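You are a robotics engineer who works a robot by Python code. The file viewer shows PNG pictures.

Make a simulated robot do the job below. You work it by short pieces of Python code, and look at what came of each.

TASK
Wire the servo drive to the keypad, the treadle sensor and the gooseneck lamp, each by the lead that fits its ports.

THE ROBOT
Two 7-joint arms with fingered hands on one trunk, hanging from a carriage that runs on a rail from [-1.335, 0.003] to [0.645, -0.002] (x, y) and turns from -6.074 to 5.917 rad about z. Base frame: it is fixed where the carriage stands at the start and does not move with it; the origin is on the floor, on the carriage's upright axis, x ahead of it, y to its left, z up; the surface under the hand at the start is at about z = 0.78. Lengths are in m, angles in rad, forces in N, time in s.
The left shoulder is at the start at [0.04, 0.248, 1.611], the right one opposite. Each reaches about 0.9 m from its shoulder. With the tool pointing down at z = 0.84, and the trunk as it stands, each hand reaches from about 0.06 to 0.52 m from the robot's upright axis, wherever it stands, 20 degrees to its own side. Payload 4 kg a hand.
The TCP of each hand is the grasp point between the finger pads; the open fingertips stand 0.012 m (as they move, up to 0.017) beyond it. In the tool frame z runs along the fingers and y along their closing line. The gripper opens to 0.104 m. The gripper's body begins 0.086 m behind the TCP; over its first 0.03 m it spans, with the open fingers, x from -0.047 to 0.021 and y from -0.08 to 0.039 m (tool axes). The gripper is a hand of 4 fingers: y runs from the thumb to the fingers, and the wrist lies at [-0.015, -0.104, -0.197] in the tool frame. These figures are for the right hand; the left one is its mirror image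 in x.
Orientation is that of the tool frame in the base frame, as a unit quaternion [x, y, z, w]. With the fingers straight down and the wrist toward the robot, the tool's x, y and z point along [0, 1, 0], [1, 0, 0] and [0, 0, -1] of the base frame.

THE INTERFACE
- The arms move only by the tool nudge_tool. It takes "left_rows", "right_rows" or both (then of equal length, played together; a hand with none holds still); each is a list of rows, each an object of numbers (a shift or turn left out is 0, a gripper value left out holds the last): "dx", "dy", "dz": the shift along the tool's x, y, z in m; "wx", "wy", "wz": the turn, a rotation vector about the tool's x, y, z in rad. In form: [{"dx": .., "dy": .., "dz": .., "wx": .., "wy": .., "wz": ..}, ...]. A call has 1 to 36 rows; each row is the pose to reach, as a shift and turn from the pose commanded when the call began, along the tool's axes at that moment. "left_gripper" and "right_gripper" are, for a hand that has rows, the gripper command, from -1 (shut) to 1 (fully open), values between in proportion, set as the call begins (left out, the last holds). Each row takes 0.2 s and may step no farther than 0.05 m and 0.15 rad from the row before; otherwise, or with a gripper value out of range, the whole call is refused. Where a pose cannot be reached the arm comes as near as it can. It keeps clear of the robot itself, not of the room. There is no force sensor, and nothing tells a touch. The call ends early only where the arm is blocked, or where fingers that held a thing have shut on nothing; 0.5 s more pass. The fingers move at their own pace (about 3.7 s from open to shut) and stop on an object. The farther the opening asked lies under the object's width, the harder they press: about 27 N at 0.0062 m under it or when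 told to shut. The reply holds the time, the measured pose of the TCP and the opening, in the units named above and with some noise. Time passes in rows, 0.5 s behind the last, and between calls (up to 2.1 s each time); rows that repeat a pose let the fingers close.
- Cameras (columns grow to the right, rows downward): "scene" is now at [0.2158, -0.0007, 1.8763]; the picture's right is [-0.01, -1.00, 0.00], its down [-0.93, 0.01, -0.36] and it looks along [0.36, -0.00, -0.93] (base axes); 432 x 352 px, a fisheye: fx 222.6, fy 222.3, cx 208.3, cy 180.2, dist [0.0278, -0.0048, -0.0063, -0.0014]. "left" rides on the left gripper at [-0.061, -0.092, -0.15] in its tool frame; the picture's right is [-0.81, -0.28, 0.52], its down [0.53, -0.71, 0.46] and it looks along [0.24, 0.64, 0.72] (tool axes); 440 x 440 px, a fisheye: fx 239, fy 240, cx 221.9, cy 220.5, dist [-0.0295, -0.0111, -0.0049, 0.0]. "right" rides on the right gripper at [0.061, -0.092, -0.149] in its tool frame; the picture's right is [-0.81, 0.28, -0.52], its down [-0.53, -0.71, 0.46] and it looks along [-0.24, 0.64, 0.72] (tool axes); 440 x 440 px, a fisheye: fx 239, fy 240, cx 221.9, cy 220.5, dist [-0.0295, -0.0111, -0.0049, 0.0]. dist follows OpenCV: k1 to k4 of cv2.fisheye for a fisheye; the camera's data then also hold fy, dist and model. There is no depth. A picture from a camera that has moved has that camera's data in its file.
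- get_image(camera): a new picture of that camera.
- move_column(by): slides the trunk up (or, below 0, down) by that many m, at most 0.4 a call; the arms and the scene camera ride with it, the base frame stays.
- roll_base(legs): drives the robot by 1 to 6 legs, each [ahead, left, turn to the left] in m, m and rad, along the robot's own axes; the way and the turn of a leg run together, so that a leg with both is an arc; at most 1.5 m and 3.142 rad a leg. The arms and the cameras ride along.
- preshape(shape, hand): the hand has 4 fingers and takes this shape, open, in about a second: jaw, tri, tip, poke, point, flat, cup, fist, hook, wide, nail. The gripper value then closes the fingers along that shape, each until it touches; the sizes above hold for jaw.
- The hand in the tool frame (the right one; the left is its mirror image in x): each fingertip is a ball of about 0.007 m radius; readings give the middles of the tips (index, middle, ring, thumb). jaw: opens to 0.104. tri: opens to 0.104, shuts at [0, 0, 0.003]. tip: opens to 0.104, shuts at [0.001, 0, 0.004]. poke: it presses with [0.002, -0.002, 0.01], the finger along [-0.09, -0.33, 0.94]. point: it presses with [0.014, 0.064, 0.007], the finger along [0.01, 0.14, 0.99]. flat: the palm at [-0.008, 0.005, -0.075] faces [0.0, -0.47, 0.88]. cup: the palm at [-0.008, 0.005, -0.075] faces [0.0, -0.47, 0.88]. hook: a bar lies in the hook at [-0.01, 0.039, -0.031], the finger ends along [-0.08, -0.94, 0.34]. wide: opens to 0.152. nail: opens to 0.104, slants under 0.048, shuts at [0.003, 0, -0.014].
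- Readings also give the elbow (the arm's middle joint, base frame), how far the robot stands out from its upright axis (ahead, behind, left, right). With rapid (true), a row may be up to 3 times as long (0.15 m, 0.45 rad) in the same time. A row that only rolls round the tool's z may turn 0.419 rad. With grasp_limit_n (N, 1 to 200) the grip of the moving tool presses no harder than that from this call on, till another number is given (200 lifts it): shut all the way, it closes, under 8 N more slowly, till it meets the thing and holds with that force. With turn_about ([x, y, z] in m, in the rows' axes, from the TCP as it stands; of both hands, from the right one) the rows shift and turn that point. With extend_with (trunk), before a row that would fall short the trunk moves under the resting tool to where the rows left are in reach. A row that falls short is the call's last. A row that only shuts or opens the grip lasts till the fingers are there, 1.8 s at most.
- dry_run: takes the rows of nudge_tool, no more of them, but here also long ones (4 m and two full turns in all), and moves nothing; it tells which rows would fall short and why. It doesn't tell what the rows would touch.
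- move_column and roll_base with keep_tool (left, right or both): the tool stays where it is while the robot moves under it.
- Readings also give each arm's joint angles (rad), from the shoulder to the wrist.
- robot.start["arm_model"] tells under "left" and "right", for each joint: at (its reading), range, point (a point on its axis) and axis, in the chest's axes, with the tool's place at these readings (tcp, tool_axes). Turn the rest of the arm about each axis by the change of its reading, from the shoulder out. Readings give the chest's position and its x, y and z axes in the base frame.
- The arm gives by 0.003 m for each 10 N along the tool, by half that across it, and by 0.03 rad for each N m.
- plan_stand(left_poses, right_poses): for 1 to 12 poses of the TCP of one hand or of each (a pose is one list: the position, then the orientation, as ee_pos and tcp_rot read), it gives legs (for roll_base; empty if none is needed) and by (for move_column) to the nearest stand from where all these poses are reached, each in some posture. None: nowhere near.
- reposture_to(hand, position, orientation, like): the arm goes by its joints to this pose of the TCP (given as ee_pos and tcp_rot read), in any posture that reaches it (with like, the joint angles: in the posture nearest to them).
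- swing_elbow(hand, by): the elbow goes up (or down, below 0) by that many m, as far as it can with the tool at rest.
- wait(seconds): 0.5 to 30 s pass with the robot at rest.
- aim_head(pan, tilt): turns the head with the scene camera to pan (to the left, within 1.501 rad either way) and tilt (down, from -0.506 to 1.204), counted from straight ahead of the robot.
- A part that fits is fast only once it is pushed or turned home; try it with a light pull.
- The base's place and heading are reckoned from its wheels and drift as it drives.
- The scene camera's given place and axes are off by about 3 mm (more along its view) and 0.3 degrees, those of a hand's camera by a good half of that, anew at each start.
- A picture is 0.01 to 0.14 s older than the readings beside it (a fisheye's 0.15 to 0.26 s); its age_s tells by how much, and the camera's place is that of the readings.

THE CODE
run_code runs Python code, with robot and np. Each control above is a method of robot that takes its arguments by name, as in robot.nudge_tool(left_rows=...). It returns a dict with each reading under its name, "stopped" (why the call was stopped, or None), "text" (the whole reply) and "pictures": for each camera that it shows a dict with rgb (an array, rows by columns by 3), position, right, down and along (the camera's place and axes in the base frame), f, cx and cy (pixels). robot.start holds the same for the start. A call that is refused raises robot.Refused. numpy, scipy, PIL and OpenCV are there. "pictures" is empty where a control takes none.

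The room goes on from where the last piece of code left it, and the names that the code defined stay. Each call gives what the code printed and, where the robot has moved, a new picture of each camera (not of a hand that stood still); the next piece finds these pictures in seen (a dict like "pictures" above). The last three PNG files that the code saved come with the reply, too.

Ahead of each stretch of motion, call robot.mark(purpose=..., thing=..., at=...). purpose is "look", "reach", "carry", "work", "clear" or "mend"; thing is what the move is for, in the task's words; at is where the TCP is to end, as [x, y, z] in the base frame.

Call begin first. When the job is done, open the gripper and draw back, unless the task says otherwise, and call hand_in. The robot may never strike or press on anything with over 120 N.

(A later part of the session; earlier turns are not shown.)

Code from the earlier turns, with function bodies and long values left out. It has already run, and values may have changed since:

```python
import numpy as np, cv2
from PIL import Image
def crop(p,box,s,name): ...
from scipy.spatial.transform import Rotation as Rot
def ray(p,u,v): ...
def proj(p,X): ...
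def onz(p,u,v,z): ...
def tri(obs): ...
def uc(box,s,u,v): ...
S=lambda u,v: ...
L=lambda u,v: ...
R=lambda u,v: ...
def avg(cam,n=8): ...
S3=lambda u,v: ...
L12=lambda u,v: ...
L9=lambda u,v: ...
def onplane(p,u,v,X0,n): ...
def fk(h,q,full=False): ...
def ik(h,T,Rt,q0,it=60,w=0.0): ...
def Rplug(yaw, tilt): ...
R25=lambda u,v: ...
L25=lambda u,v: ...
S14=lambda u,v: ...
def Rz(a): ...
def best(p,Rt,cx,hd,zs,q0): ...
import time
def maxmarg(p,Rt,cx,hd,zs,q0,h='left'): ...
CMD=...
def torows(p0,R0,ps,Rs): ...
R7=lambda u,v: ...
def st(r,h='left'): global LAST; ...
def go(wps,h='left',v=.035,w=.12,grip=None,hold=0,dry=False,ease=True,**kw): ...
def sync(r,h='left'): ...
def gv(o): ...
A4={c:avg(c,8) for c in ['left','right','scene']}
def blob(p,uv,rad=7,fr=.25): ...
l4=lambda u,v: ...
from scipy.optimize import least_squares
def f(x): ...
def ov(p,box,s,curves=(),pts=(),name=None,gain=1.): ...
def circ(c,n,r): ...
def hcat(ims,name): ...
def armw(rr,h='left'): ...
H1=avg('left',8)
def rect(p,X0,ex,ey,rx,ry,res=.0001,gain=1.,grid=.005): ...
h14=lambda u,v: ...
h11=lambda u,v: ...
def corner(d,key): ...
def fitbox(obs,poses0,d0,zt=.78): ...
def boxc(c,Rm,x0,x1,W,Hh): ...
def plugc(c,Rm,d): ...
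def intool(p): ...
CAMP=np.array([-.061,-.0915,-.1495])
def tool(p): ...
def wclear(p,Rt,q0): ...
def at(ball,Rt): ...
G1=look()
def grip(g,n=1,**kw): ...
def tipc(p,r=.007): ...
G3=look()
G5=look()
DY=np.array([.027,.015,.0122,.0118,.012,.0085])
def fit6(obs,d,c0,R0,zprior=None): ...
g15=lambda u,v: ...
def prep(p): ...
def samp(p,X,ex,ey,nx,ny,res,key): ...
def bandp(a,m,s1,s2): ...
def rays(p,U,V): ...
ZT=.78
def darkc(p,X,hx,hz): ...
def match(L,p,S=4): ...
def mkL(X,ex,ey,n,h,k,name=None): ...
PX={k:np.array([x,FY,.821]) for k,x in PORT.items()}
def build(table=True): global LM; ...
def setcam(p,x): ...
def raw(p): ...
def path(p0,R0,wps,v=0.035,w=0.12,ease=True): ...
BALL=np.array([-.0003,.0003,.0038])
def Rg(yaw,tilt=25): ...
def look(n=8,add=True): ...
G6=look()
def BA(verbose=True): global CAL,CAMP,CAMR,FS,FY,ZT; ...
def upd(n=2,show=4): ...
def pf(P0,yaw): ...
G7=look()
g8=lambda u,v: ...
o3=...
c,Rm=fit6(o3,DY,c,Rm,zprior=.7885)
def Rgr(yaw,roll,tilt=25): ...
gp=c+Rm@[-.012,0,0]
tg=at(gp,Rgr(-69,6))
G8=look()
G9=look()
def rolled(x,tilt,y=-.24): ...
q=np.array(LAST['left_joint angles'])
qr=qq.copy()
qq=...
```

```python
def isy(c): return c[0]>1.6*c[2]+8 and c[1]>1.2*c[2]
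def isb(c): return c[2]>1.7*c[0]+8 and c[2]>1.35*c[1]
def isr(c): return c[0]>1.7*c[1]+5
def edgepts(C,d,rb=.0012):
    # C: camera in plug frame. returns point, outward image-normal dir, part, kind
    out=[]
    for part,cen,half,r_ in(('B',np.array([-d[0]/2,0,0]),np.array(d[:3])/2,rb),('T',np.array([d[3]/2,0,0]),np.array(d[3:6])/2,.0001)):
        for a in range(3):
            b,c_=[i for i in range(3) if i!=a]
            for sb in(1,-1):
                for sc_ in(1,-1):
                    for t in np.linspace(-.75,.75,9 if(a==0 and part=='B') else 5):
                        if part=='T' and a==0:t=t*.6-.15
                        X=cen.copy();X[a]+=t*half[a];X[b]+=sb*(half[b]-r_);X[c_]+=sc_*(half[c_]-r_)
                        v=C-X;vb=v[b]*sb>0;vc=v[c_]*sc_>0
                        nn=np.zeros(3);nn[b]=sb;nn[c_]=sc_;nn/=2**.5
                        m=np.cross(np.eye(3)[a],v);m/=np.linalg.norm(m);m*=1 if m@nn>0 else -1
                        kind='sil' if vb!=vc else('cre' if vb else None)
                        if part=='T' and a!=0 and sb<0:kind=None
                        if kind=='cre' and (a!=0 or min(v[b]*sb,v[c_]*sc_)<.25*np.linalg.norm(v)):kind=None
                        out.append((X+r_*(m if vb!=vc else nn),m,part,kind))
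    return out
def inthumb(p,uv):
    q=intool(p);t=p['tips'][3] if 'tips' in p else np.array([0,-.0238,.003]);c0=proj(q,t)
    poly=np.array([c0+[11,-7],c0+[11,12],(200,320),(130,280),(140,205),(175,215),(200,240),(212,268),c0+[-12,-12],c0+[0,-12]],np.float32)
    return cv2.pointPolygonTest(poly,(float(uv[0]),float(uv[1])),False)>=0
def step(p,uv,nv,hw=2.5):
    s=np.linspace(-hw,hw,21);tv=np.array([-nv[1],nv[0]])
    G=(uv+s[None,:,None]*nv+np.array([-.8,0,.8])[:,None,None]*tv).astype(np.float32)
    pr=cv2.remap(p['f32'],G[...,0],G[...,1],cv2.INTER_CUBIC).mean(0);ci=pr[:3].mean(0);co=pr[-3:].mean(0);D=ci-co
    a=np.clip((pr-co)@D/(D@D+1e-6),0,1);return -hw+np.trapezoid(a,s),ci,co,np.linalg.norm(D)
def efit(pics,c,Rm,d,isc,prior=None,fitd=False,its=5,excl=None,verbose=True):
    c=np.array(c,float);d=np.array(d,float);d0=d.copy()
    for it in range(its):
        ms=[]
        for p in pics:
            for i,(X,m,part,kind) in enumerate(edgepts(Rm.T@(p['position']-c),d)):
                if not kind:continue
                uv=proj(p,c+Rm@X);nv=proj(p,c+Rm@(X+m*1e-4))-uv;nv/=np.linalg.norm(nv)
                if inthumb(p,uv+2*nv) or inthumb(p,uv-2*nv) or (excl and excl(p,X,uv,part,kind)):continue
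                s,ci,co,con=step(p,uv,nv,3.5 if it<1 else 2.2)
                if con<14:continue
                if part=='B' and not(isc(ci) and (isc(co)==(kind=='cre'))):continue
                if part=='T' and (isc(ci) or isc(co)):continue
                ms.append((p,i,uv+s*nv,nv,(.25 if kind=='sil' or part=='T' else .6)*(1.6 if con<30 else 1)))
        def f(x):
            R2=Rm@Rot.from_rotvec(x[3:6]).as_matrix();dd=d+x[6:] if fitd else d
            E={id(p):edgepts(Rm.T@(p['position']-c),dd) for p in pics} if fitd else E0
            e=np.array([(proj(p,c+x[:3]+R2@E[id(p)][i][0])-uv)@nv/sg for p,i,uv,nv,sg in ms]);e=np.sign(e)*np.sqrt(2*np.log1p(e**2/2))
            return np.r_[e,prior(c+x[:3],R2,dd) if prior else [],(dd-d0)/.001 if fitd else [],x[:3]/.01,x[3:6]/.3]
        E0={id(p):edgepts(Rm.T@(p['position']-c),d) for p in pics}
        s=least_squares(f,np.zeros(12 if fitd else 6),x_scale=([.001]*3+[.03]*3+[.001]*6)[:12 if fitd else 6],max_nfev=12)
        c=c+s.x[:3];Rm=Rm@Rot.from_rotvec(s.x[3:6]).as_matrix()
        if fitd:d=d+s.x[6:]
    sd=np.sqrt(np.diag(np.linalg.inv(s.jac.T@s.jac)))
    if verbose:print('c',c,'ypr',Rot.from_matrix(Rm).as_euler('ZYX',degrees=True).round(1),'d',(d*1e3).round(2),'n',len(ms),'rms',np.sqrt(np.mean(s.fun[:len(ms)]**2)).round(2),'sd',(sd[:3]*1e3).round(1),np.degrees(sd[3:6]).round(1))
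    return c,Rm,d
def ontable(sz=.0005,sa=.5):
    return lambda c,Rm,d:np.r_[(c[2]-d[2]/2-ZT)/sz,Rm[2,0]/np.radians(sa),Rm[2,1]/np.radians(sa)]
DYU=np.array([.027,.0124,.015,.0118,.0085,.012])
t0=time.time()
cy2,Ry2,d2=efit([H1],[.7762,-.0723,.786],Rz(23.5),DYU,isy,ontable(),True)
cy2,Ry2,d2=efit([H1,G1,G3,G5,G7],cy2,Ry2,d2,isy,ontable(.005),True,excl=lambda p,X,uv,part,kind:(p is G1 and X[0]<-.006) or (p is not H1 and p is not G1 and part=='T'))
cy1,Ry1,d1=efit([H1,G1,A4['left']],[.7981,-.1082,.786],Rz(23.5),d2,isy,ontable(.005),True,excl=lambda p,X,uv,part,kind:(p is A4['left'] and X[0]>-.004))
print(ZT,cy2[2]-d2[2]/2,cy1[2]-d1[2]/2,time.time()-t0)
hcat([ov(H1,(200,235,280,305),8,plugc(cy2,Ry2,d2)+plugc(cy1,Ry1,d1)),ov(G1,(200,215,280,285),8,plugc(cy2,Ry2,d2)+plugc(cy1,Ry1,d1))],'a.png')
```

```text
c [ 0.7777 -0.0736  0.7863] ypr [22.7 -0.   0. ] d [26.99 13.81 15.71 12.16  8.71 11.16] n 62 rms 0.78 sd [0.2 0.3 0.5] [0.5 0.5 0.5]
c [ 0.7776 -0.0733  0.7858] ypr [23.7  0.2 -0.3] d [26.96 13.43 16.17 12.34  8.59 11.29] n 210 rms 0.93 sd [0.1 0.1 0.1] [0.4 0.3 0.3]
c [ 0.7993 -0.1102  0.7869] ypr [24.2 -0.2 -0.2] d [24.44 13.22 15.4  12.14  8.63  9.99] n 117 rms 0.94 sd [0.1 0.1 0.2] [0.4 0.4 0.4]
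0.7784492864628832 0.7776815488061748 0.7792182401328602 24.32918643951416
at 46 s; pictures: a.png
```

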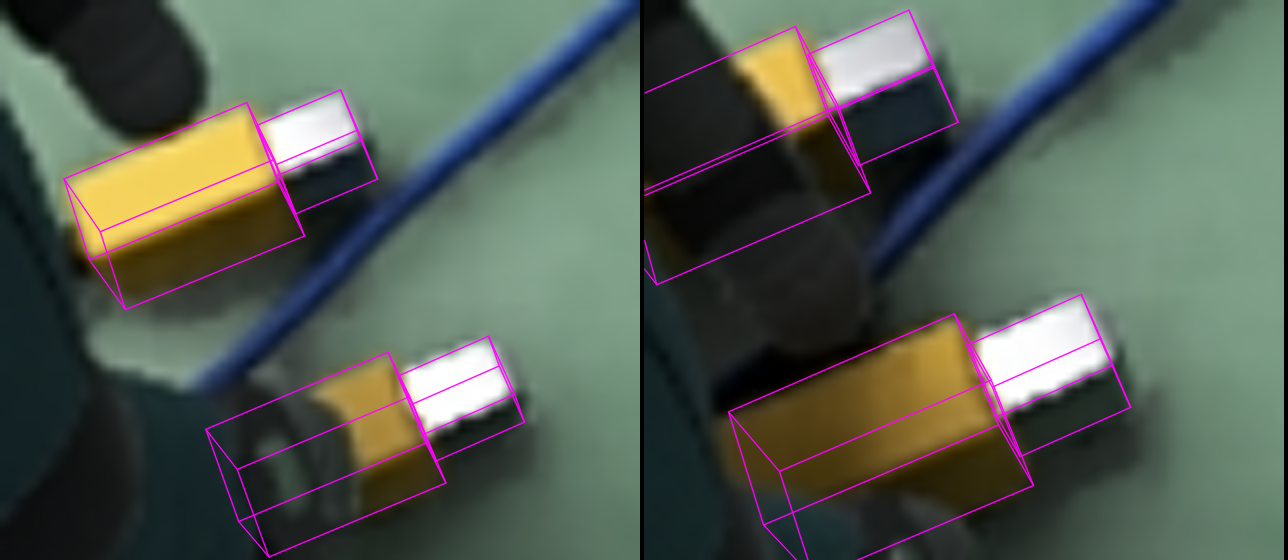

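```python
DYU=np.array([.027,.0132,.016,.0125,.0083,.0115])
def inhand(p,c,Rm,d,isc,sy=.0007,zb=None,**kw):
    q=intool(p);ti,tt=p['tips'][0],p['tips'][3];u=(ti-tt)/np.linalg.norm(ti-tt);mid=(ti+tt)/2+u*.0004
    def pr(c_,R_,d_):
        m=R_.T@(mid-c_);o=[m[1]/sy,*(np.cross(R_[:,1],u)/np.radians(5))]
        if zb is not None:o.append((m[2]-zb)/.001)
        return np.array(o)
    c,Rm,_=efit([q],c,Rm,d,isc,pr,**kw);print('  balls in plug frame',(Rm.T@(ti-c)*1e3).round(1),(Rm.T@(tt-c)*1e3).round(1));return c,Rm
Rh=Rg(0).T;ch=BALL+Rh@[.012,-.002,-.003]
ch,Rh=inhand(G9,ch,Rh,DYU,isy)
print('world',G9['T']+G9['R']@ch,Rot.from_matrix(G9['R']@Rh).as_euler('ZYX',degrees=True))
ov(intool(G9),(195,235,275,315),10,plugc(ch,Rh,DYU),gain=1.7,name='a.png')
robot.mark(purpose='carry',thing='treadle sensor lead (yellow), first plug',at=rolled(.465,25,-.243)[0].tolist())
r=go([(G9['T']+[0,.003,.03],G9['R']),at([.472,-.168,.85],Rgr(-85,-55)),at([.465,-.175,.842],Rgr(-90,-90))],v=[.012,.03,.03],w=.12,grip=-1,grasp_limit_n=11)
K1=look();upd(2,1)
ch,Rh=inhand(K1,ch,Rh,DYU,isy)
hcat([ov(K1,(195,235,275,315),8,gain=1.5),ov(intool(K1),(195,235,275,315),8,plugc(ch,Rh,DYU),gain=1.5)],'b.png')
ov(K1,(0,0,440,440),2.5,name='c.png')
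```

```text
c [-0.0102 -0.0024  0.0116] ypr [-178.2  -29.9  166.9] d [27.  13.2 16.  12.5  8.3 11.5] n 46 rms 0.66 sd [0.2 0.4 0.7] [0.8 0.9 0.8]
  balls in plug frame [-11.8  12.    4.7] [-12.3 -12.7  -0.3]
world [ 0.4936 -0.1891  0.7881] [-64.6391   4.1687  -4.2679]
t 50.3 stopped None pos [0.469, -0.1737, 0.8416] rot [0.372, 0.631, -0.561, -0.385] open 0.0076
 q [-0.951, 0.717, 0.056, 1.7, 1.943, -0.791, 1.14] elbow [0.6386, 0.1381, 1.2339] chest [0.1699, 0.0005, 1.401] [0.168, 0.0015, -1.573]
 tips [[-0.0009, 0.0113, 0.0052], [0.0076, -0.0017, -0.0575], [0.0245, -0.0052, -0.0644], [-0.0007, -0.014, 0.0026]]
 err mm [ 0.7 -0.5 -1. ] rot [ 0.0068 -0.0037  0.0028]
 pic 12 settle 1 tcp [ 0.4691 -0.1727  0.8411] ball [ 0.4658 -0.1745  0.8405]
med err face 0.116 table 0.099 CAL [-1.4 -2.7 -1.4  1.1 -1.   0.5] sd [0.6 0.6 0.6 1.2 1.1 1.4 0.6 1.7 0.8] FY,FS,ZT [-0.2562 -0.0019  0.7795]
13 [ 0.6 -0.   0.8 -0.9 -2.3 -1.6] ee [-0.1 -1.   0.5] n 7 2
{'key': [0.9461, -0.2568, 0.8235], 'dL': [0.7707, -0.2565, 0.8237], 'dT': [0.6951, -0.2563, 0.8242], 'dK': [0.6199, -0.2562, 0.8241], 'tre': [0.4646, -0.2559, 0.8239], 'lamp': [0.3037, -0.2556, 0.8242]}
c [-0.0096 -0.0011  0.0124] ypr [179.  -35.2 165.4] d [27.  13.2 16.  12.5  8.3 11.5] n 43 rms 0.83 sd [0.2 0.4 0.7] [0.9 0.7 0.8]
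  balls in plug frame [-11.1  11.9   4.1] [-13.1 -13.   -0.5]
at 50 s; pictures: scene, left, a.png, b.png, c.png
```

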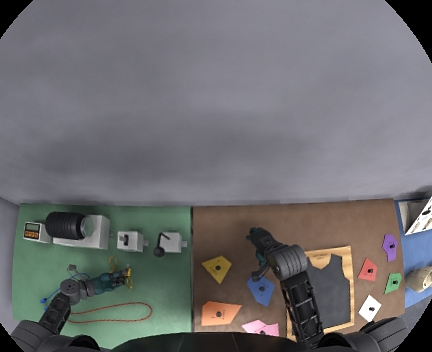

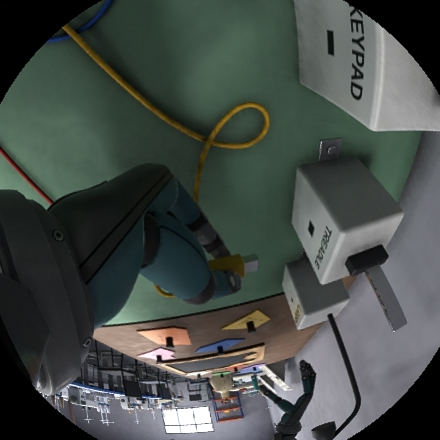

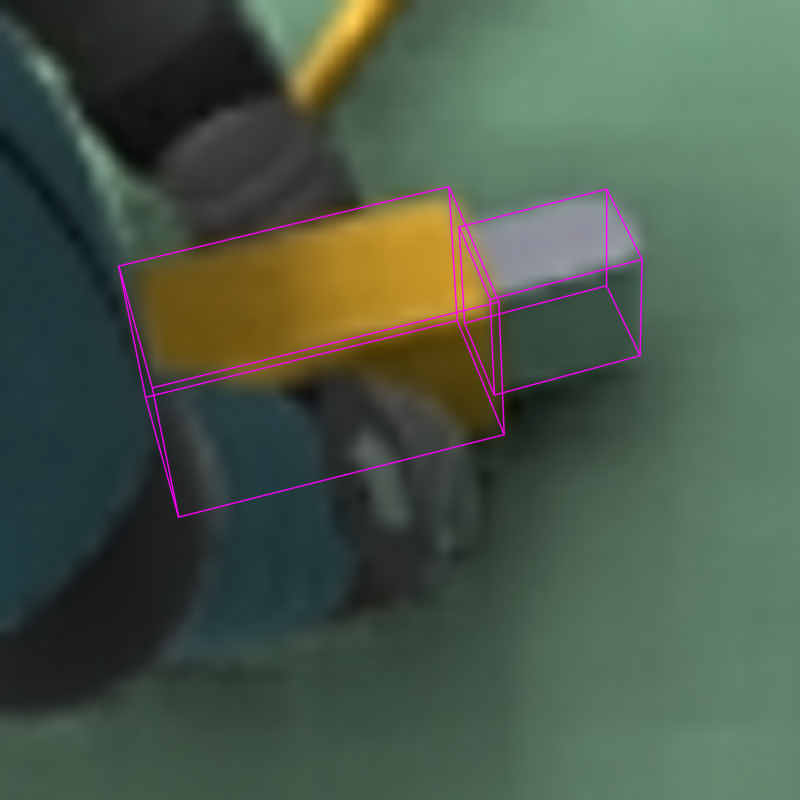

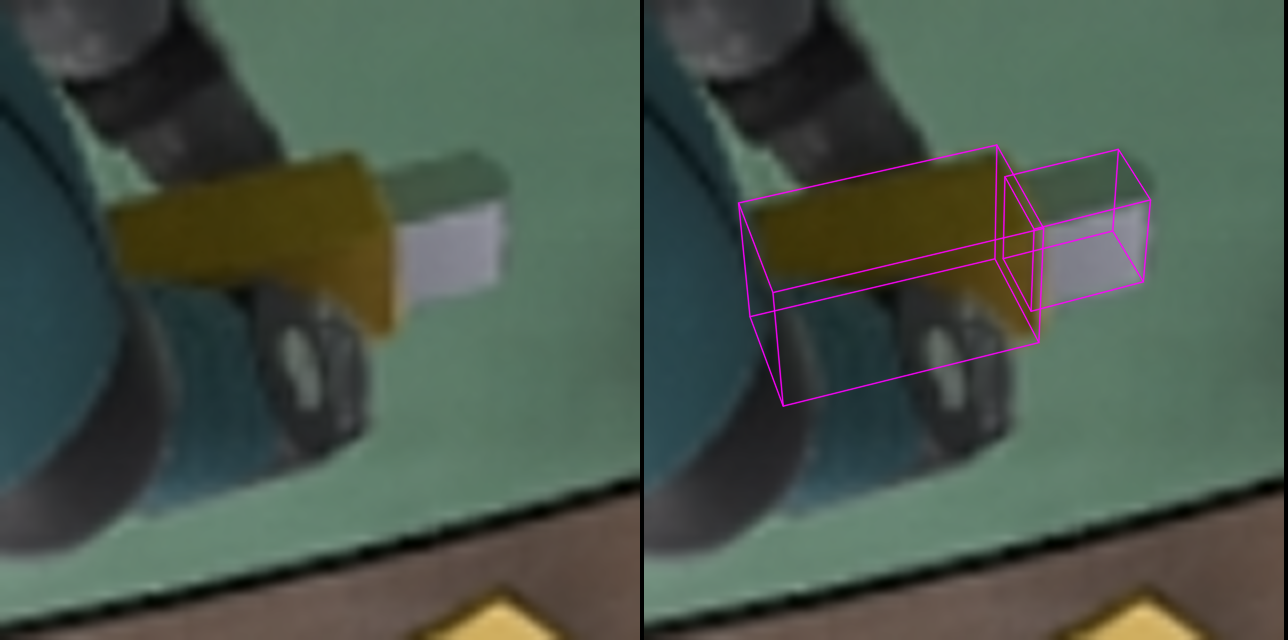

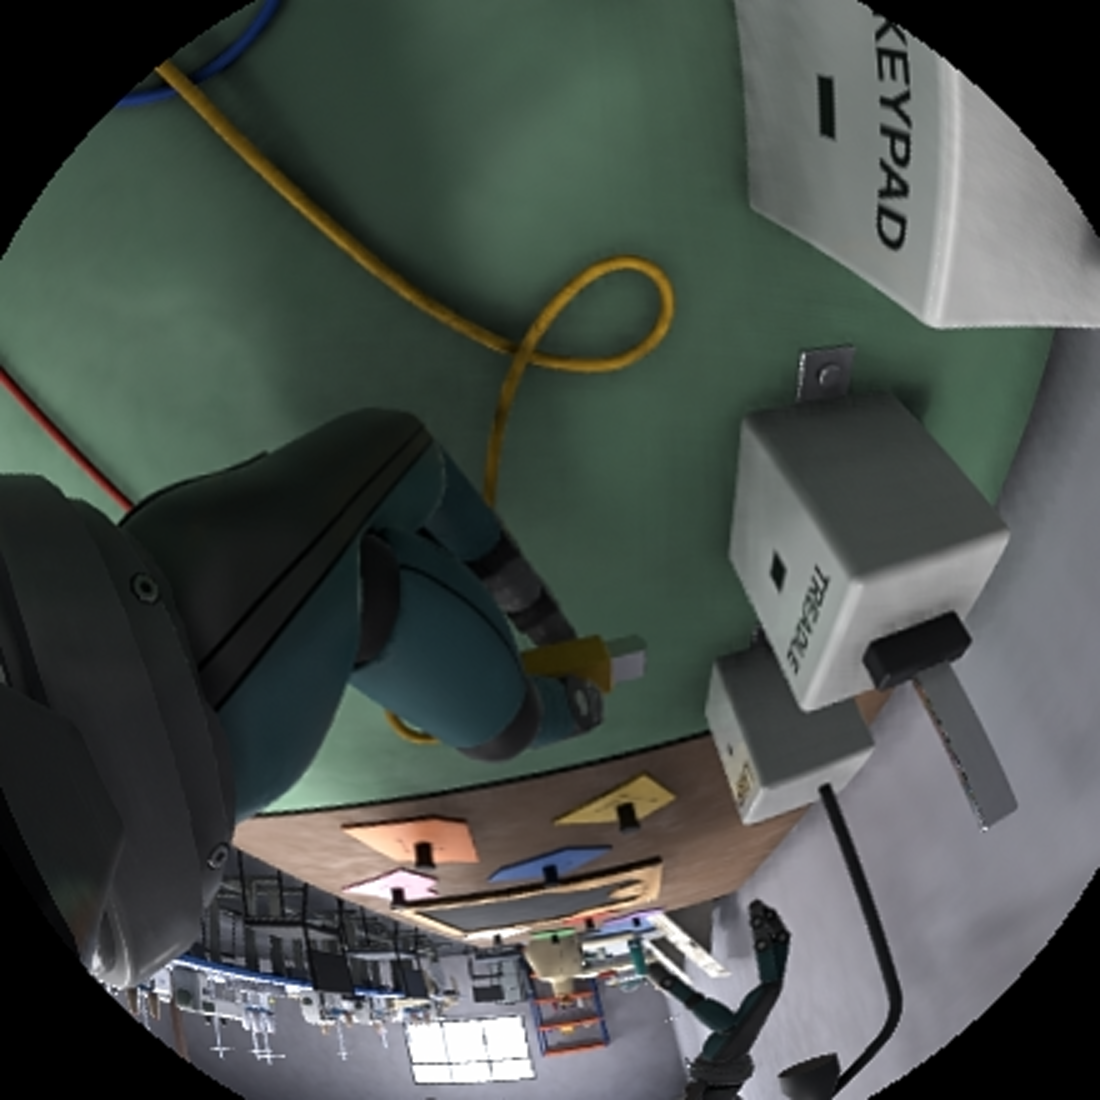

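```python
RP90=np.array([[0,-1,0],[0,0,-1],[1,0,0]],float).T
RP0=np.array([[0,-1,0],[1,0,0],[0,0,1]],float).T
def plugpose(port,gap,ch,Rh,d,RP=RP90,off=(0,0)):
    Rt=RP@Rh.T;tipw=PX[port]+[off[0],gap,off[1]]
    return tipw-Rt@(ch+Rh@[d[3],0,0]),Rt
def report(p,port,ch,Rh,d,RP=RP90):
    tipw=p['T']+p['R']@(ch+Rh@[d[3],0,0]);e=tipw-PX[port]
    print('  tip-port mm',(e*1e3).round(2),'ang(x,y,z) deg',np.degrees(Rot.from_matrix(p['R']@Rh@RP.T).as_rotvec()).round(1));return e
tg=plugpose('tre',.012,ch,Rh,DYU)
for nm,X in {'pip':[0,.042,-.035],'kn_i':[-.012,.041,-.075],'kn_r':[.035,.041,-.075],'cam':CAMP,'wrist':[.015,-.104,-.197],'thenar':[-.024,-.02,-.06]}.items():print(nm,tg[0]+tg[1]@X)
CMD['left']=(K1['T'],K1['R'])
r=go([(tg[0]+[0,.012,.002],tg[1]),tg],v=[.015,.008],w=.07)
K2=look();upd(2,1)
ch,Rh=inhand(K2,ch,Rh,DYU,isy);report(K2,'tre',ch,Rh,DYU)
def portc(k,w=.0135,h=.01):
    X=PX[k];return [[X+[a*w/2,0,b*h/2] for a,b in[(1,1),(1,-1),(-1,-1),(-1,1),(1,1)]]]
def wplug(p,ch,Rh,d): return plugc(p['T']+p['R']@ch,p['R']@Rh,d)
hcat([ov(K2,(210,215,310,305),6.5,gain=1.5),ov(K2,(210,215,310,305),6.5,wplug(K2,ch,Rh,DYU)+portc('tre'),gain=1.5)],'a.png')
sc=avg('scene',10);rt=avg('right',10)
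hcat([ov(sc,(108,225,153,275),12,wplug(K2,ch,Rh,DYU)+boxc(PX['tre']+[0,0,-.002],RP0,0,.07,.078,.085),gain=1.4),ov(rt,(0,40,60,100),10,wplug(K2,ch,Rh,DYU)+portc('tre'),gain=1.6)],'b.png')
```

```text
pip [ 0.5081 -0.1968  0.7905]
kn_i [ 0.5461 -0.1836  0.8016]
kn_r [ 0.5201 -0.1452  0.794 ]
cam [ 0.5987 -0.1792  0.9558]
wrist [ 0.5898 -0.0892  0.9623]
thenar [ 0.5249 -0.2012  0.8593]
t 52.0 stopped None pos [0.4657, -0.2164, 0.8228] rot [0.405, 0.66, -0.586, -0.239] open 0.0076
 q [-0.935, 0.663, -0.009, 1.782, 1.705, -0.419, 1.283] elbow [0.6163, 0.1454, 1.2224] chest [0.1699, 0.0006, 1.401] [0.168, 0.0016, -1.573]
 tips [[-0.0009, 0.0113, 0.0052], [0.0076, -0.0017, -0.0575], [0.0245, -0.0052, -0.0644], [-0.0007, -0.014, 0.0026]]
 err mm [-3.7  0.  -1. ] rot [-0.0018  0.0069  0.0043]
 pic 13 settle 2 tcp [ 0.466  -0.217   0.8212] ball [ 0.4633 -0.2195  0.8202]
med err face 0.107 table 0.105 CAL [-1.8 -3.3 -2.1  1.6 -0.3  0.6] sd [0.6 0.5 0.5 1.1 1.  1.3 0.5 1.6 0.6] FY,FS,ZT [-0.2568 -0.0017  0.7795]
14 [ 0.9  1.9  1.5 -0.3 -0.5 -1.1] ee [-0.3  0.6  1.6] n 6 3
{'key': [0.9462, -0.2573, 0.8237], 'dL': [0.7706, -0.257, 0.824], 'dT': [0.6949, -0.2568, 0.8245], 'dK': [0.6195, -0.2567, 0.8243], 'tre': [0.4642, -0.2564, 0.8241], 'lamp': [0.3029, -0.2562, 0.8245]}
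c [-0.0105 -0.002   0.0116] ypr [-178.2  -30.9  163.2] d [27.  13.2 16.  12.5  8.3 11.5] n 44 rms 0.72 sd [0.2 0.4 0.7] [0.9 0.7 0.7]
  balls in plug frame [-11.8  12.3   4.1] [-12.6 -12.6  -0.8]
  tip-port mm [-0.25 13.67  0.69] ang(x,y,z) deg [-3.5  1.1  3.7]
at 52 s; pictures: scene, left, a.png, b.png
```

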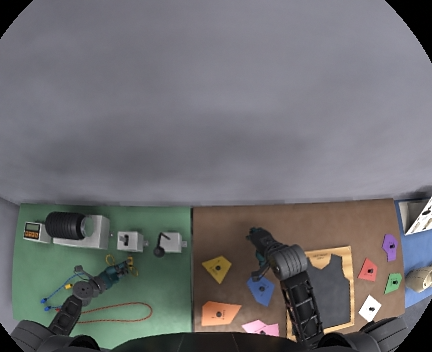

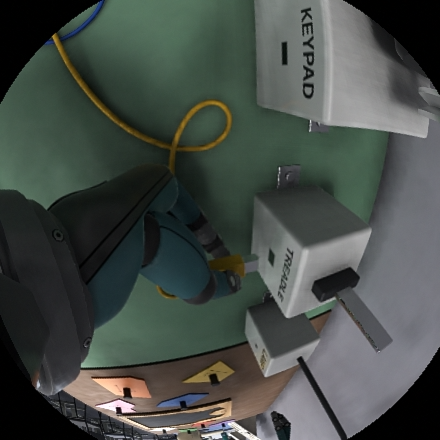

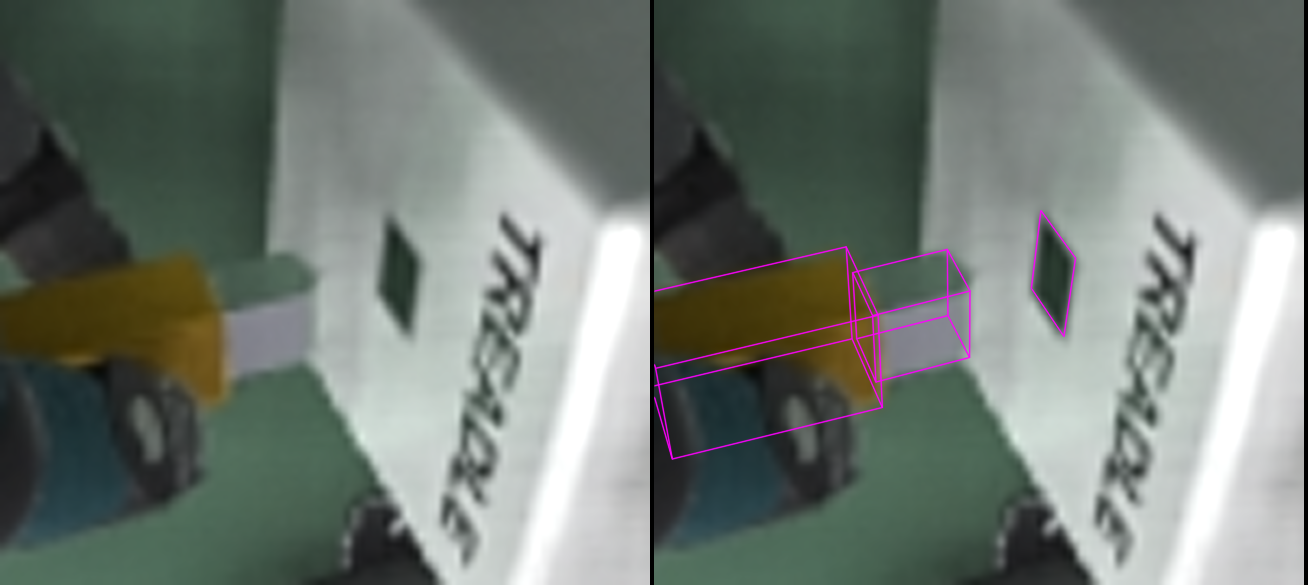

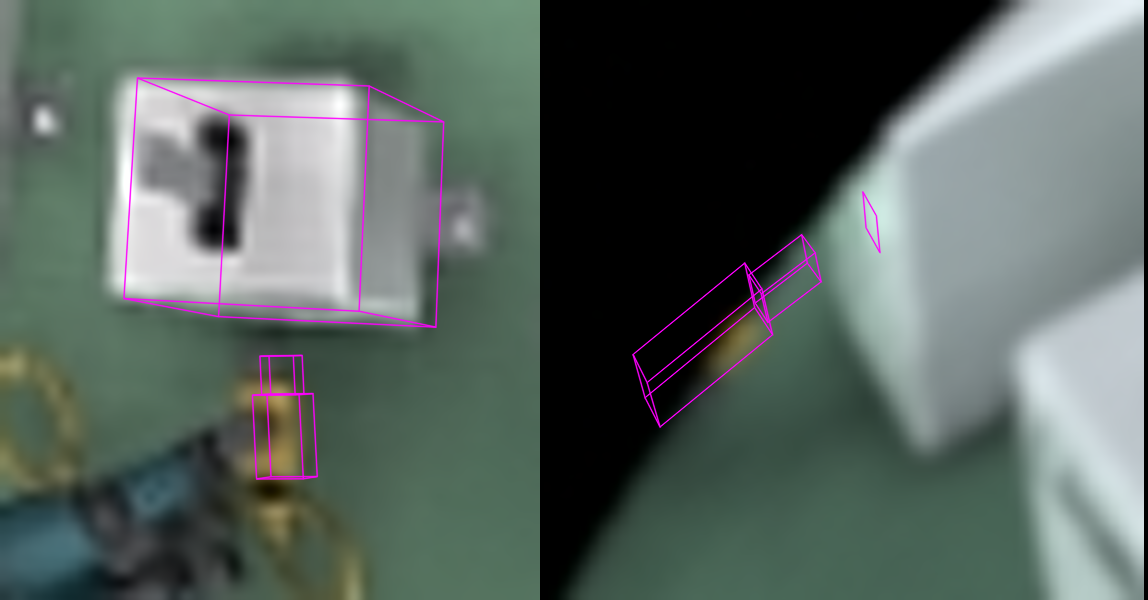

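```python
CMD['left']=(K2['T'],K2['R'])
tg=plugpose('tre',.003,ch,Rh,DYU,off=(-.0002,0))
r=go([tg],v=.005,w=.04)
K3=look();upd(2,1)
ch3,Rh3=inhand(K3,ch,Rh,DYU,isy,excl=lambda p,X,uv,part,kind:X[0]>.009);report(K3,'tre',ch3,Rh3,DYU);report(K3,'tre',ch,Rh,DYU)
hcat([ov(K3,(220,235,290,300),9,gain=1.5),ov(K3,(220,235,290,300),9,wplug(K3,ch,Rh,DYU)+portc('tre')+tipc(K3),gain=1.5)],'a.png')
```

```text
t 53.2 stopped None pos [0.4704, -0.2284, 0.8245] rot [0.424, 0.667, -0.553, -0.265] open 0.0076
 q [-0.89, 0.799, -0.073, 1.796, 1.623, -0.421, 1.461] elbow [0.6501, 0.1129, 1.2341] chest [0.1691, 0.0, 1.4017] [0.168, 0.0015, -1.573]
 tips [[-0.0009, 0.0113, 0.0052], [0.0076, -0.0017, -0.0575], [0.0245, -0.0052, -0.0644], [-0.0007, -0.014, 0.0026]]
 err mm [ 1.6 -2.4  0.7] rot [ 0.0024  0.0015 -0.0003]
 pic 14 settle 3 tcp [ 0.4698 -0.2266  0.825 ] ball [ 0.4669 -0.2288  0.8238]
med err face 0.132 table 0.112 CAL [-1.6 -3.2 -1.9  1.3 -0.3  1.2] sd [0.6 0.5 0.5 1.1 1.  1.3 0.5 1.5 0.6] FY,FS,ZT [-0.2567 -0.0026  0.7797]
15 [-0.5 -0.7 -1.3 -1.8 -1.7  0.6] ee [ 0.6 -1.8 -0.5] n 5 3
{'key': [0.9464, -0.2575, 0.8237], 'dL': [0.7705, -0.257, 0.824], 'dT': [0.6949, -0.2568, 0.8245], 'dK': [0.6195, -0.2566, 0.8243], 'tre': [0.4642, -0.2562, 0.8242], 'lamp': [0.303, -0.2558, 0.8247]}
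c [-0.0103 -0.0017  0.0118] ypr [-178.3  -30.9  164. ] d [27.  13.2 16.  12.5  8.3 11.5] n 34 rms 0.51 sd [0.3 0.4 0.7] [0.9 1.  1.1]
  balls in plug frame [-11.7  12.    4.1] [-12.6 -13.   -0.5]
  tip-port mm [ 0.06  1.51 -0.59] ang(x,y,z) deg [ 0.1 -0.7 -0.1]
  tip-port mm [ 0.27  1.46 -0.15] ang(x,y,z) deg [-0.  -0.  -0.1]
at 53 s; pictures: scene, left, a.png
```

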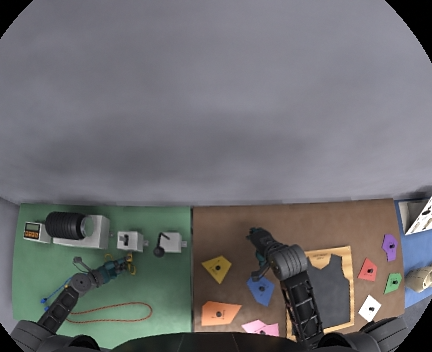

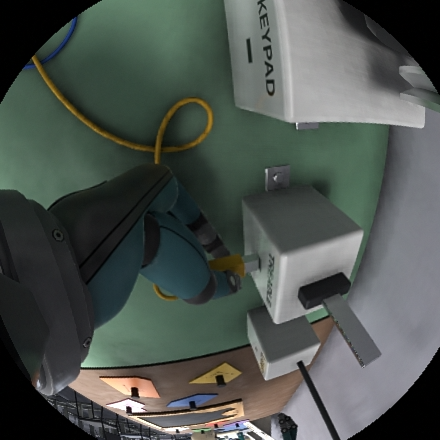

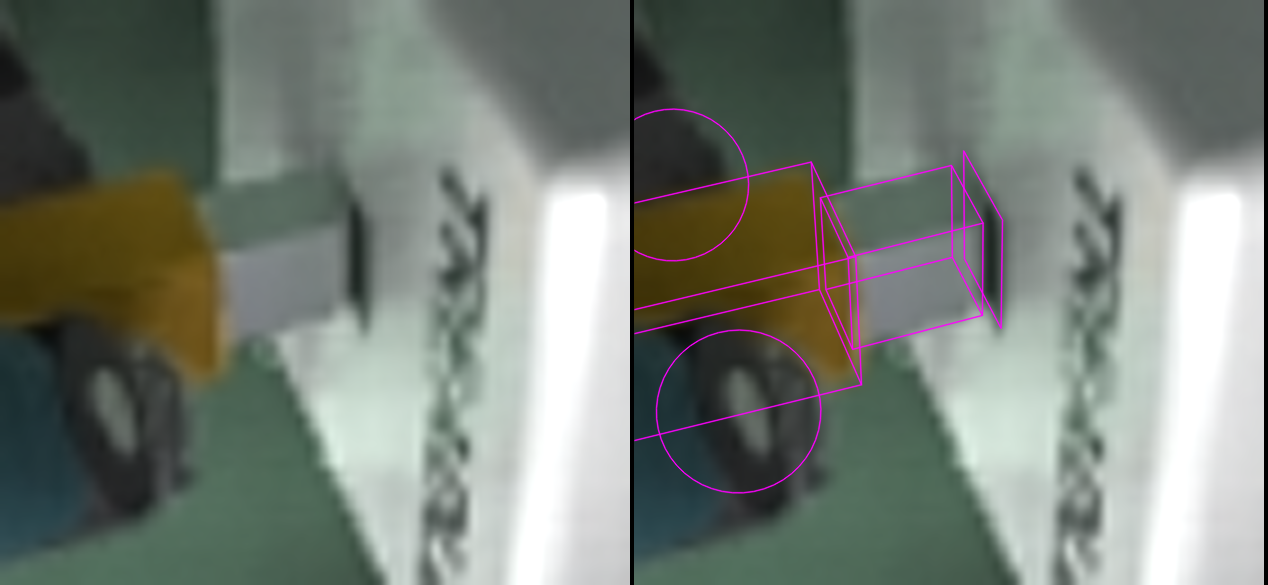

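```python
def shift(d,v=.003,**kw):
    T,Rt=CMD['left'];return go([(T+np.array(d)*1e-3,Rt)],v=v,**kw)
CMD['left']=(K3['T'],K3['R'])
robot.mark(purpose='work',thing='yellow plug into the treadle sensor port',at=(K3['T']+[0,-.015,0]).tolist())
r=shift([-.1,-7,.3])
K4=look();upd(1,1);CMD['left']=(K4['T'],K4['R'])
ch4,Rh4=inhand(K4,ch,Rh,DYU,isy,excl=lambda p,X,uv,part,kind:X[0]>.005);report(K4,'tre',ch4,Rh4,DYU);report(K4,'tre',ch,Rh,DYU)
hcat([ov(K4,(215,235,285,300),9,gain=1.5),ov(K4,(215,235,285,300),9,wplug(K4,ch,Rh,DYU)+portc('tre')+tipc(K4),gain=1.5)],'a.png')
```

```text
t 54.7 stopped None pos [0.4683, -0.2312, 0.8239] rot [0.425, 0.666, -0.551, -0.266] open 0.0084
 q [-0.873, 0.808, -0.082, 1.792, 1.609, -0.426, 1.484] elbow [0.6498, 0.1111, 1.2328] chest [0.1703, 0.0001, 1.4008] [0.168, 0.0015, -1.573]
 tips [[-0.0012, 0.0114, 0.0043], [0.008, -0.0027, -0.0579], [0.0251, -0.0047, -0.0648], [-0.0009, -0.0129, 0.003]]
 err mm [-0.9  3.1 -0.1] rot [ 0.0051  0.0009 -0.0034]
 pic 15 settle 6 tcp [ 0.4693 -0.2305  0.8237] ball [ 0.4664 -0.2326  0.8225]
med err face 0.108 table 0.123 CAL [-1.5 -3.1 -1.8  1.5 -0.4  1.3] sd [0.6 0.5 0.5 1.1 1.  1.3 0.5 1.4 0.6] FY,FS,ZT [-0.2564 -0.0025  0.7796]
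16 [-0.1 -1.9  0.6  0.5  0.4 -0. ] ee [-1.  -0.7  0.2] n 3 1
{'key': [0.9459, -0.2572, 0.8237], 'dL': [0.7703, -0.2567, 0.824], 'dT': [0.6949, -0.2565, 0.8244], 'dK': [0.6194, -0.2564, 0.8243], 'tre': [0.4642, -0.256, 0.8241], 'lamp': [0.303, -0.2556, 0.8246]}
c [-0.0097 -0.0019  0.0114] ypr [-175.1  -29.3  162.2] d [27.  13.2 16.  12.5  8.3 11.5] n 24 rms 0.69 sd [0.4 0.5 0.8] [1.3 1.5 1.5]
  balls in plug frame [-11.9  11.5   5.3] [-10.9 -12.2  -0.2]
  tip-port mm [ 0.07 -3.12  0.96] ang(x,y,z) deg [-2.8 -0.6  0.5]
  tip-port mm [ 0.16 -3.86  0.41] ang(x,y,z) deg [ 0.2 -0.  -0.3]
at 55 s; pictures: scene, left, a.png
```

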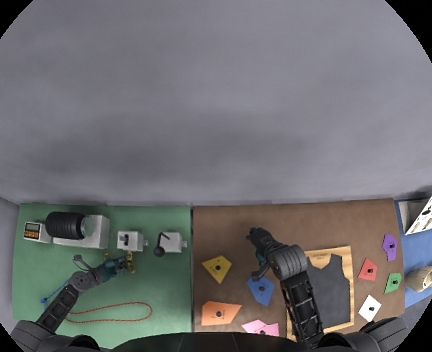

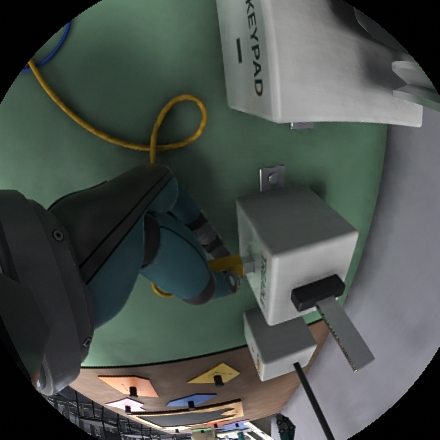

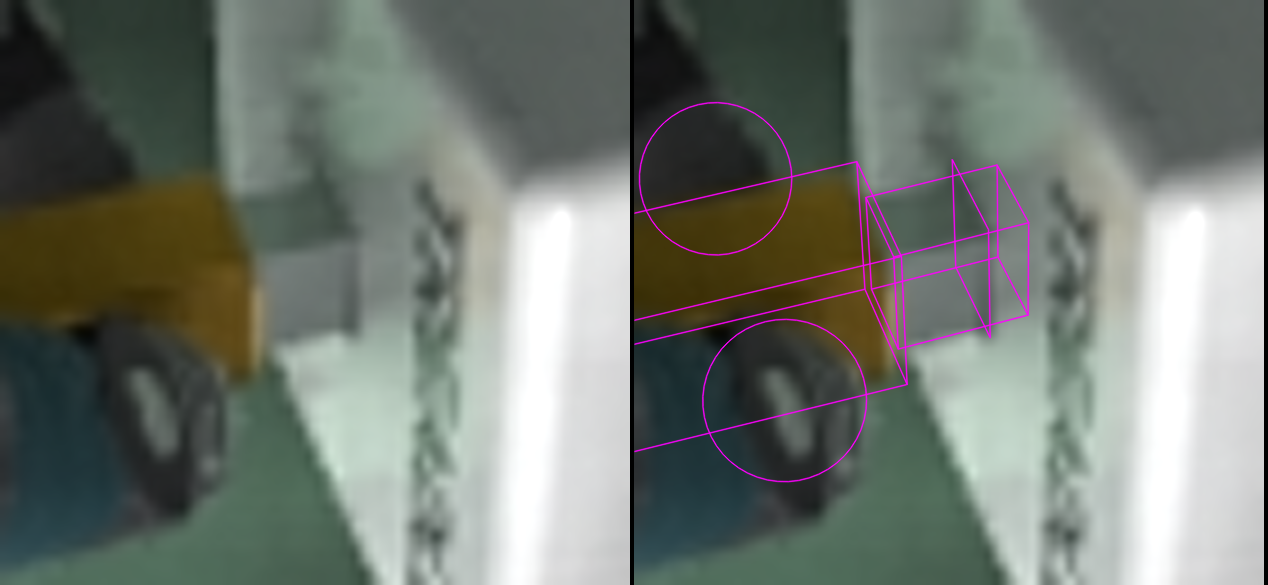

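```python
r=shift([0,-5,0],v=.003)
K5=look();upd(1,1);CMD['left']=(K5['T'],K5['R'])
ch5,Rh5=inhand(K5,ch4,Rh4,DYU,isy,excl=lambda p,X,uv,part,kind:X[0]>.002);report(K5,'tre',ch5,Rh5,DYU);report(K5,'tre',ch,Rh,DYU)
hcat([ov(K5,(215,235,285,300),9,gain=1.5),ov(K5,(215,235,285,300),9,wplug(K5,ch,Rh,DYU)+portc('tre')+tipc(K5),gain=1.5)],'a.png')
```

```text
t 56.0 stopped None pos [0.4695, -0.234, 0.8246] rot [0.425, 0.667, -0.55, -0.268] open 0.009
 q [-0.86, 0.81, -0.087, 1.789, 1.604, -0.433, 1.492] elbow [0.6515, 0.1068, 1.2297] chest [0.17, 0.0009, 1.4006] [0.168, 0.0015, -1.573]
 tips [[-0.0012, 0.0114, 0.0043], [0.008, -0.0027, -0.0579], [0.0251, -0.0035, -0.0661], [0.0005, -0.0125, 0.0031]]
 err mm [0.2 3.4 0.2] rot [ 0.0043  0.0021 -0.0019]
 pic 16 settle 7 tcp [ 0.4695 -0.234   0.8235] ball [ 0.4666 -0.2362  0.8222]
med err face 0.115 table 0.108 CAL [-1.4 -3.  -1.8  1.7 -0.3  1.6] sd [0.6 0.4 0.4 1.1 0.9 1.2 0.5 1.4 0.6] FY,FS,ZT [-0.2564 -0.0027  0.7795]
17 [ 0.  -0.1  0.2 -0.4 -0.1 -0.6] ee [-0.   0.   1.1] n 4 2
{'key': [0.9459, -0.2572, 0.8237], 'dL': [0.7703, -0.2567, 0.824], 'dT': [0.6948, -0.2565, 0.8244], 'dK': [0.6193, -0.2563, 0.8242], 'tre': [0.4643, -0.2559, 0.8242], 'lamp': [0.3032, -0.2554, 0.8244]}
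c [-0.0086 -0.0014  0.0115] ypr [-173.5  -32.   172.8] d [27.  13.2 16.  12.5  8.3 11.5] n 17 rms 0.47 sd [0.4 0.7 1. ] [3.9 1.9 1.4]
  balls in plug frame [-11.3  11.6   2.9] [-11.  -12.4   1.5]
  tip-port mm [-0.93 -3.93 -0.43] ang(x,y,z) deg [ -3.4 -12.   -2.3]
  tip-port mm [ 0.31 -5.62 -0.39] ang(x,y,z) deg [ 0.4  0.  -0.3]
at 56 s; pictures: scene, a.png
```

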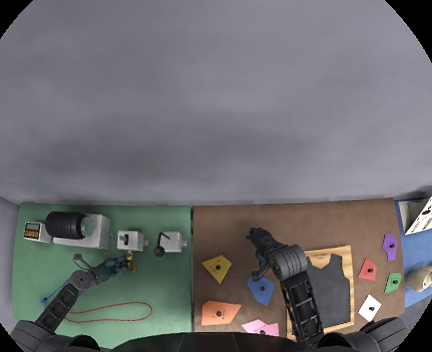

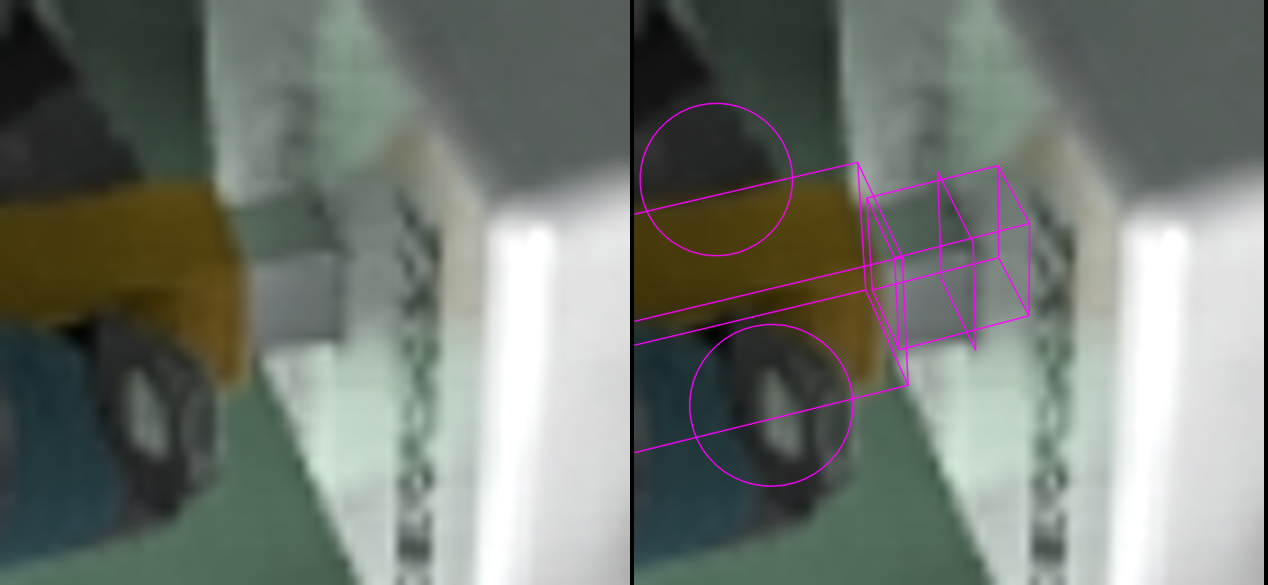

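```python
def gam(c,g=.45): return (255*(c/255.)**g).astype(np.uint8)
hcat([gam(rect(p,PX[k],[-1,0,0],[0,0,1],(-.013,.013),(-.011,.011),res=.00006,grid=0)) for p,k in[(G3,'tre'),(G5,'tre'),(G7,'tre')]],'a.png')
hcat([gam(rect(p,PX[k],[-1,0,0],[0,0,1],(-.013,.013),(-.011,.011),res=.00006,grid=0)) for p,k in[(K1,'dK'),(K2,'dK'),(A4['left'],'dT')]],'b.png')
a=[ov(G5,(266,174,292,200),16,gain=1.7),ov(G6,(229,271,255,297),16,gain=1.7),ov(G7,(236,257,262,283),16,gain=1.5)]
b=[ov(G3,(238,245,264,271),16,gain=1.9),ov(G9,(239,251,265,277),16,gain=1.5),ov(K1,(238,250,264,276),16,gain=1.7)]
Image.fromarray(np.concatenate([np.concatenate(a,1),np.concatenate(b,1)])).save('c.png')
```

```text
at 56 s; pictures: a.png, b.png, c.png
```

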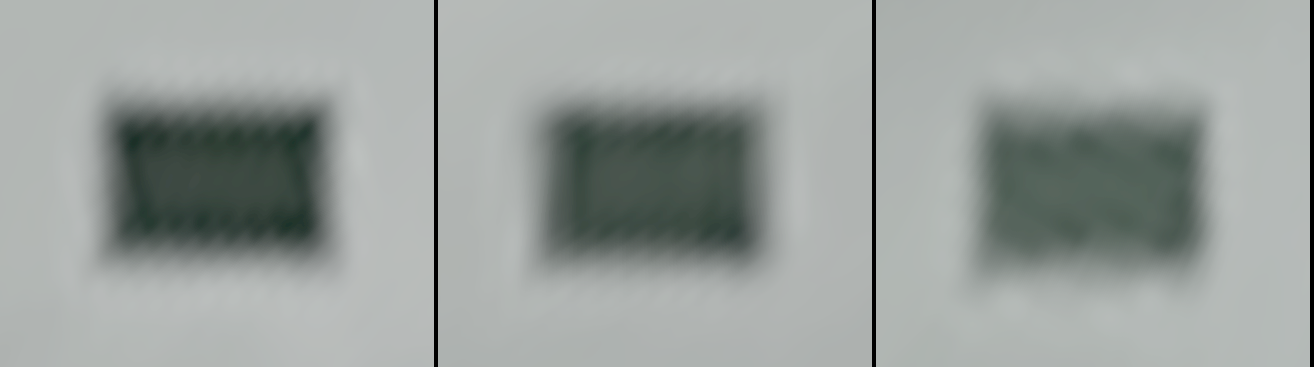

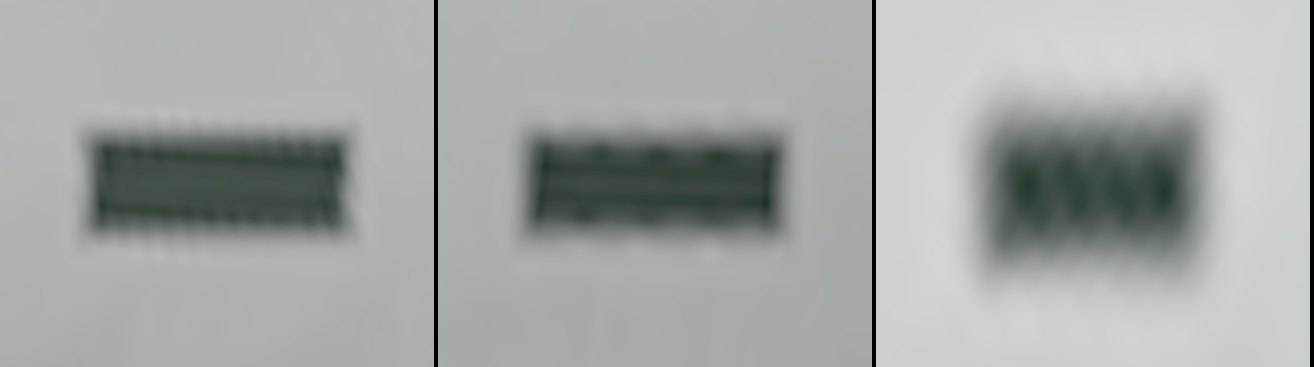

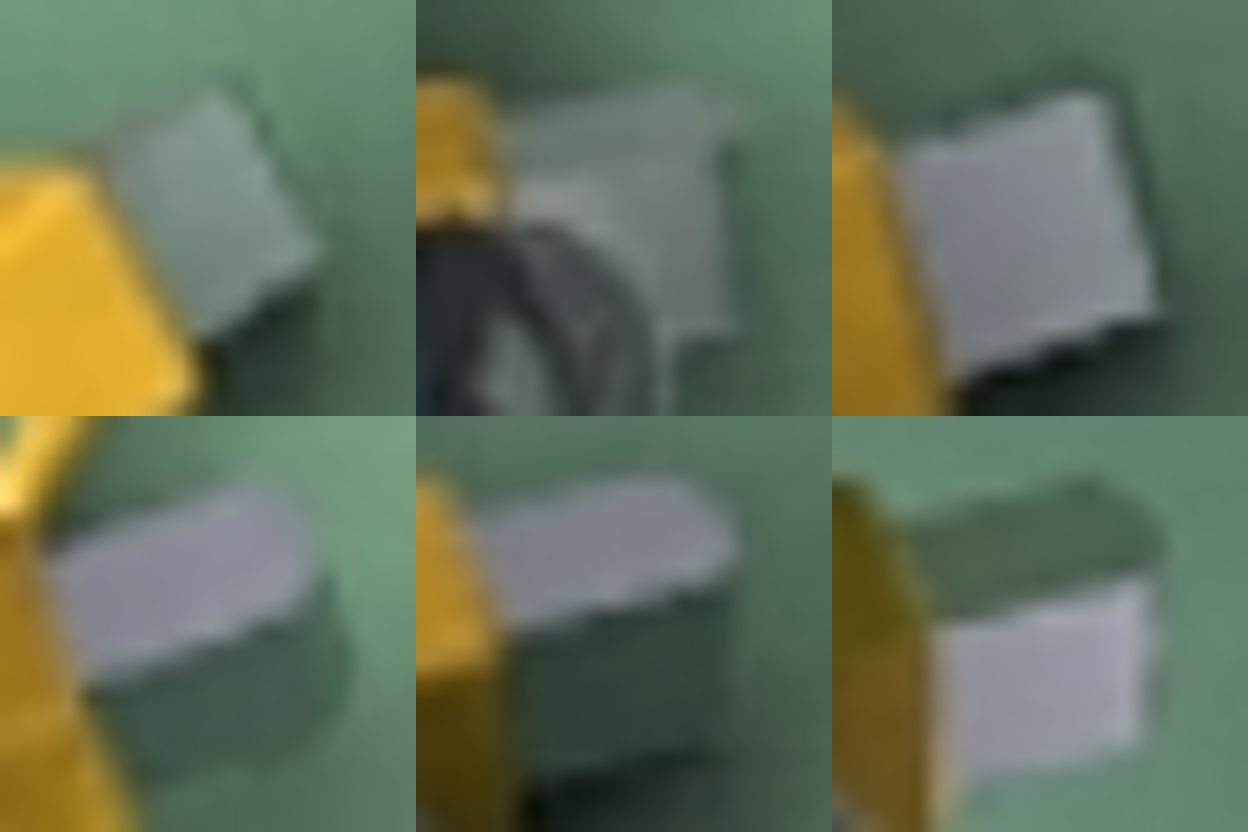

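```python
r=shift([0,-4,.8],v=.002,grip=-1,grasp_limit_n=18)
K6=look();upd(1,1);CMD['left']=(K6['T'],K6['R'])
report(K6,'tre',ch,Rh,DYU)
hcat([ov(K6,(215,235,285,300),9,gain=1.5),ov(K6,(215,235,285,300),9,wplug(K6,ch,Rh,DYU)+portc('tre',.013,.0092)+tipc(K6),gain=1.5)],'a.png')
```

```text
t 56.9 stopped None pos [0.47, -0.236, 0.8244] rot [0.425, 0.667, -0.55, -0.268] open 0.0088
 q [-0.853, 0.813, -0.091, 1.787, 1.6, -0.435, 1.503] elbow [0.6532, 0.1059, 1.2268] chest [0.17, 0.001, 1.4006] [0.168, 0.0015, -1.573]
 tips [[-0.001, 0.01, 0.0049], [0.008, -0.0027, -0.0579], [0.0251, -0.0035, -0.0661], [-0.001, -0.013, 0.0033]]
 err mm [ 0.5  2.1 -0.1] rot [ 0.0021  0.0011 -0.0008]
 pic 17 settle 3 tcp [ 0.47   -0.2357  0.8239] ball [ 0.467  -0.2379  0.8227]
med err face 0.106 table 0.106 CAL [-1.3 -2.9 -1.7  1.8 -0.3  1.8] sd [0.6 0.4 0.4 1.1 0.9 1.2 0.5 1.3 0.6] FY,FS,ZT [-0.2563 -0.003   0.7795]
18 [-0.4 -0.8  0.  -0.7 -0.4  0.6] ee [ 0.  -0.3  0.5] n 3 1
{'key': [0.9457, -0.2572, 0.8236], 'dL': [0.7702, -0.2566, 0.8239], 'dT': [0.6947, -0.2564, 0.8244], 'dK': [0.6193, -0.2562, 0.8241], 'tre': [0.4643, -0.2557, 0.8241], 'lamp': [0.3032, -0.2552, 0.8246]}
  tip-port mm [ 0.25 -8.26 -0.08] ang(x,y,z) deg [ 0.4  0.1 -0.4]
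at 57 s; pictures: scene, a.png
```

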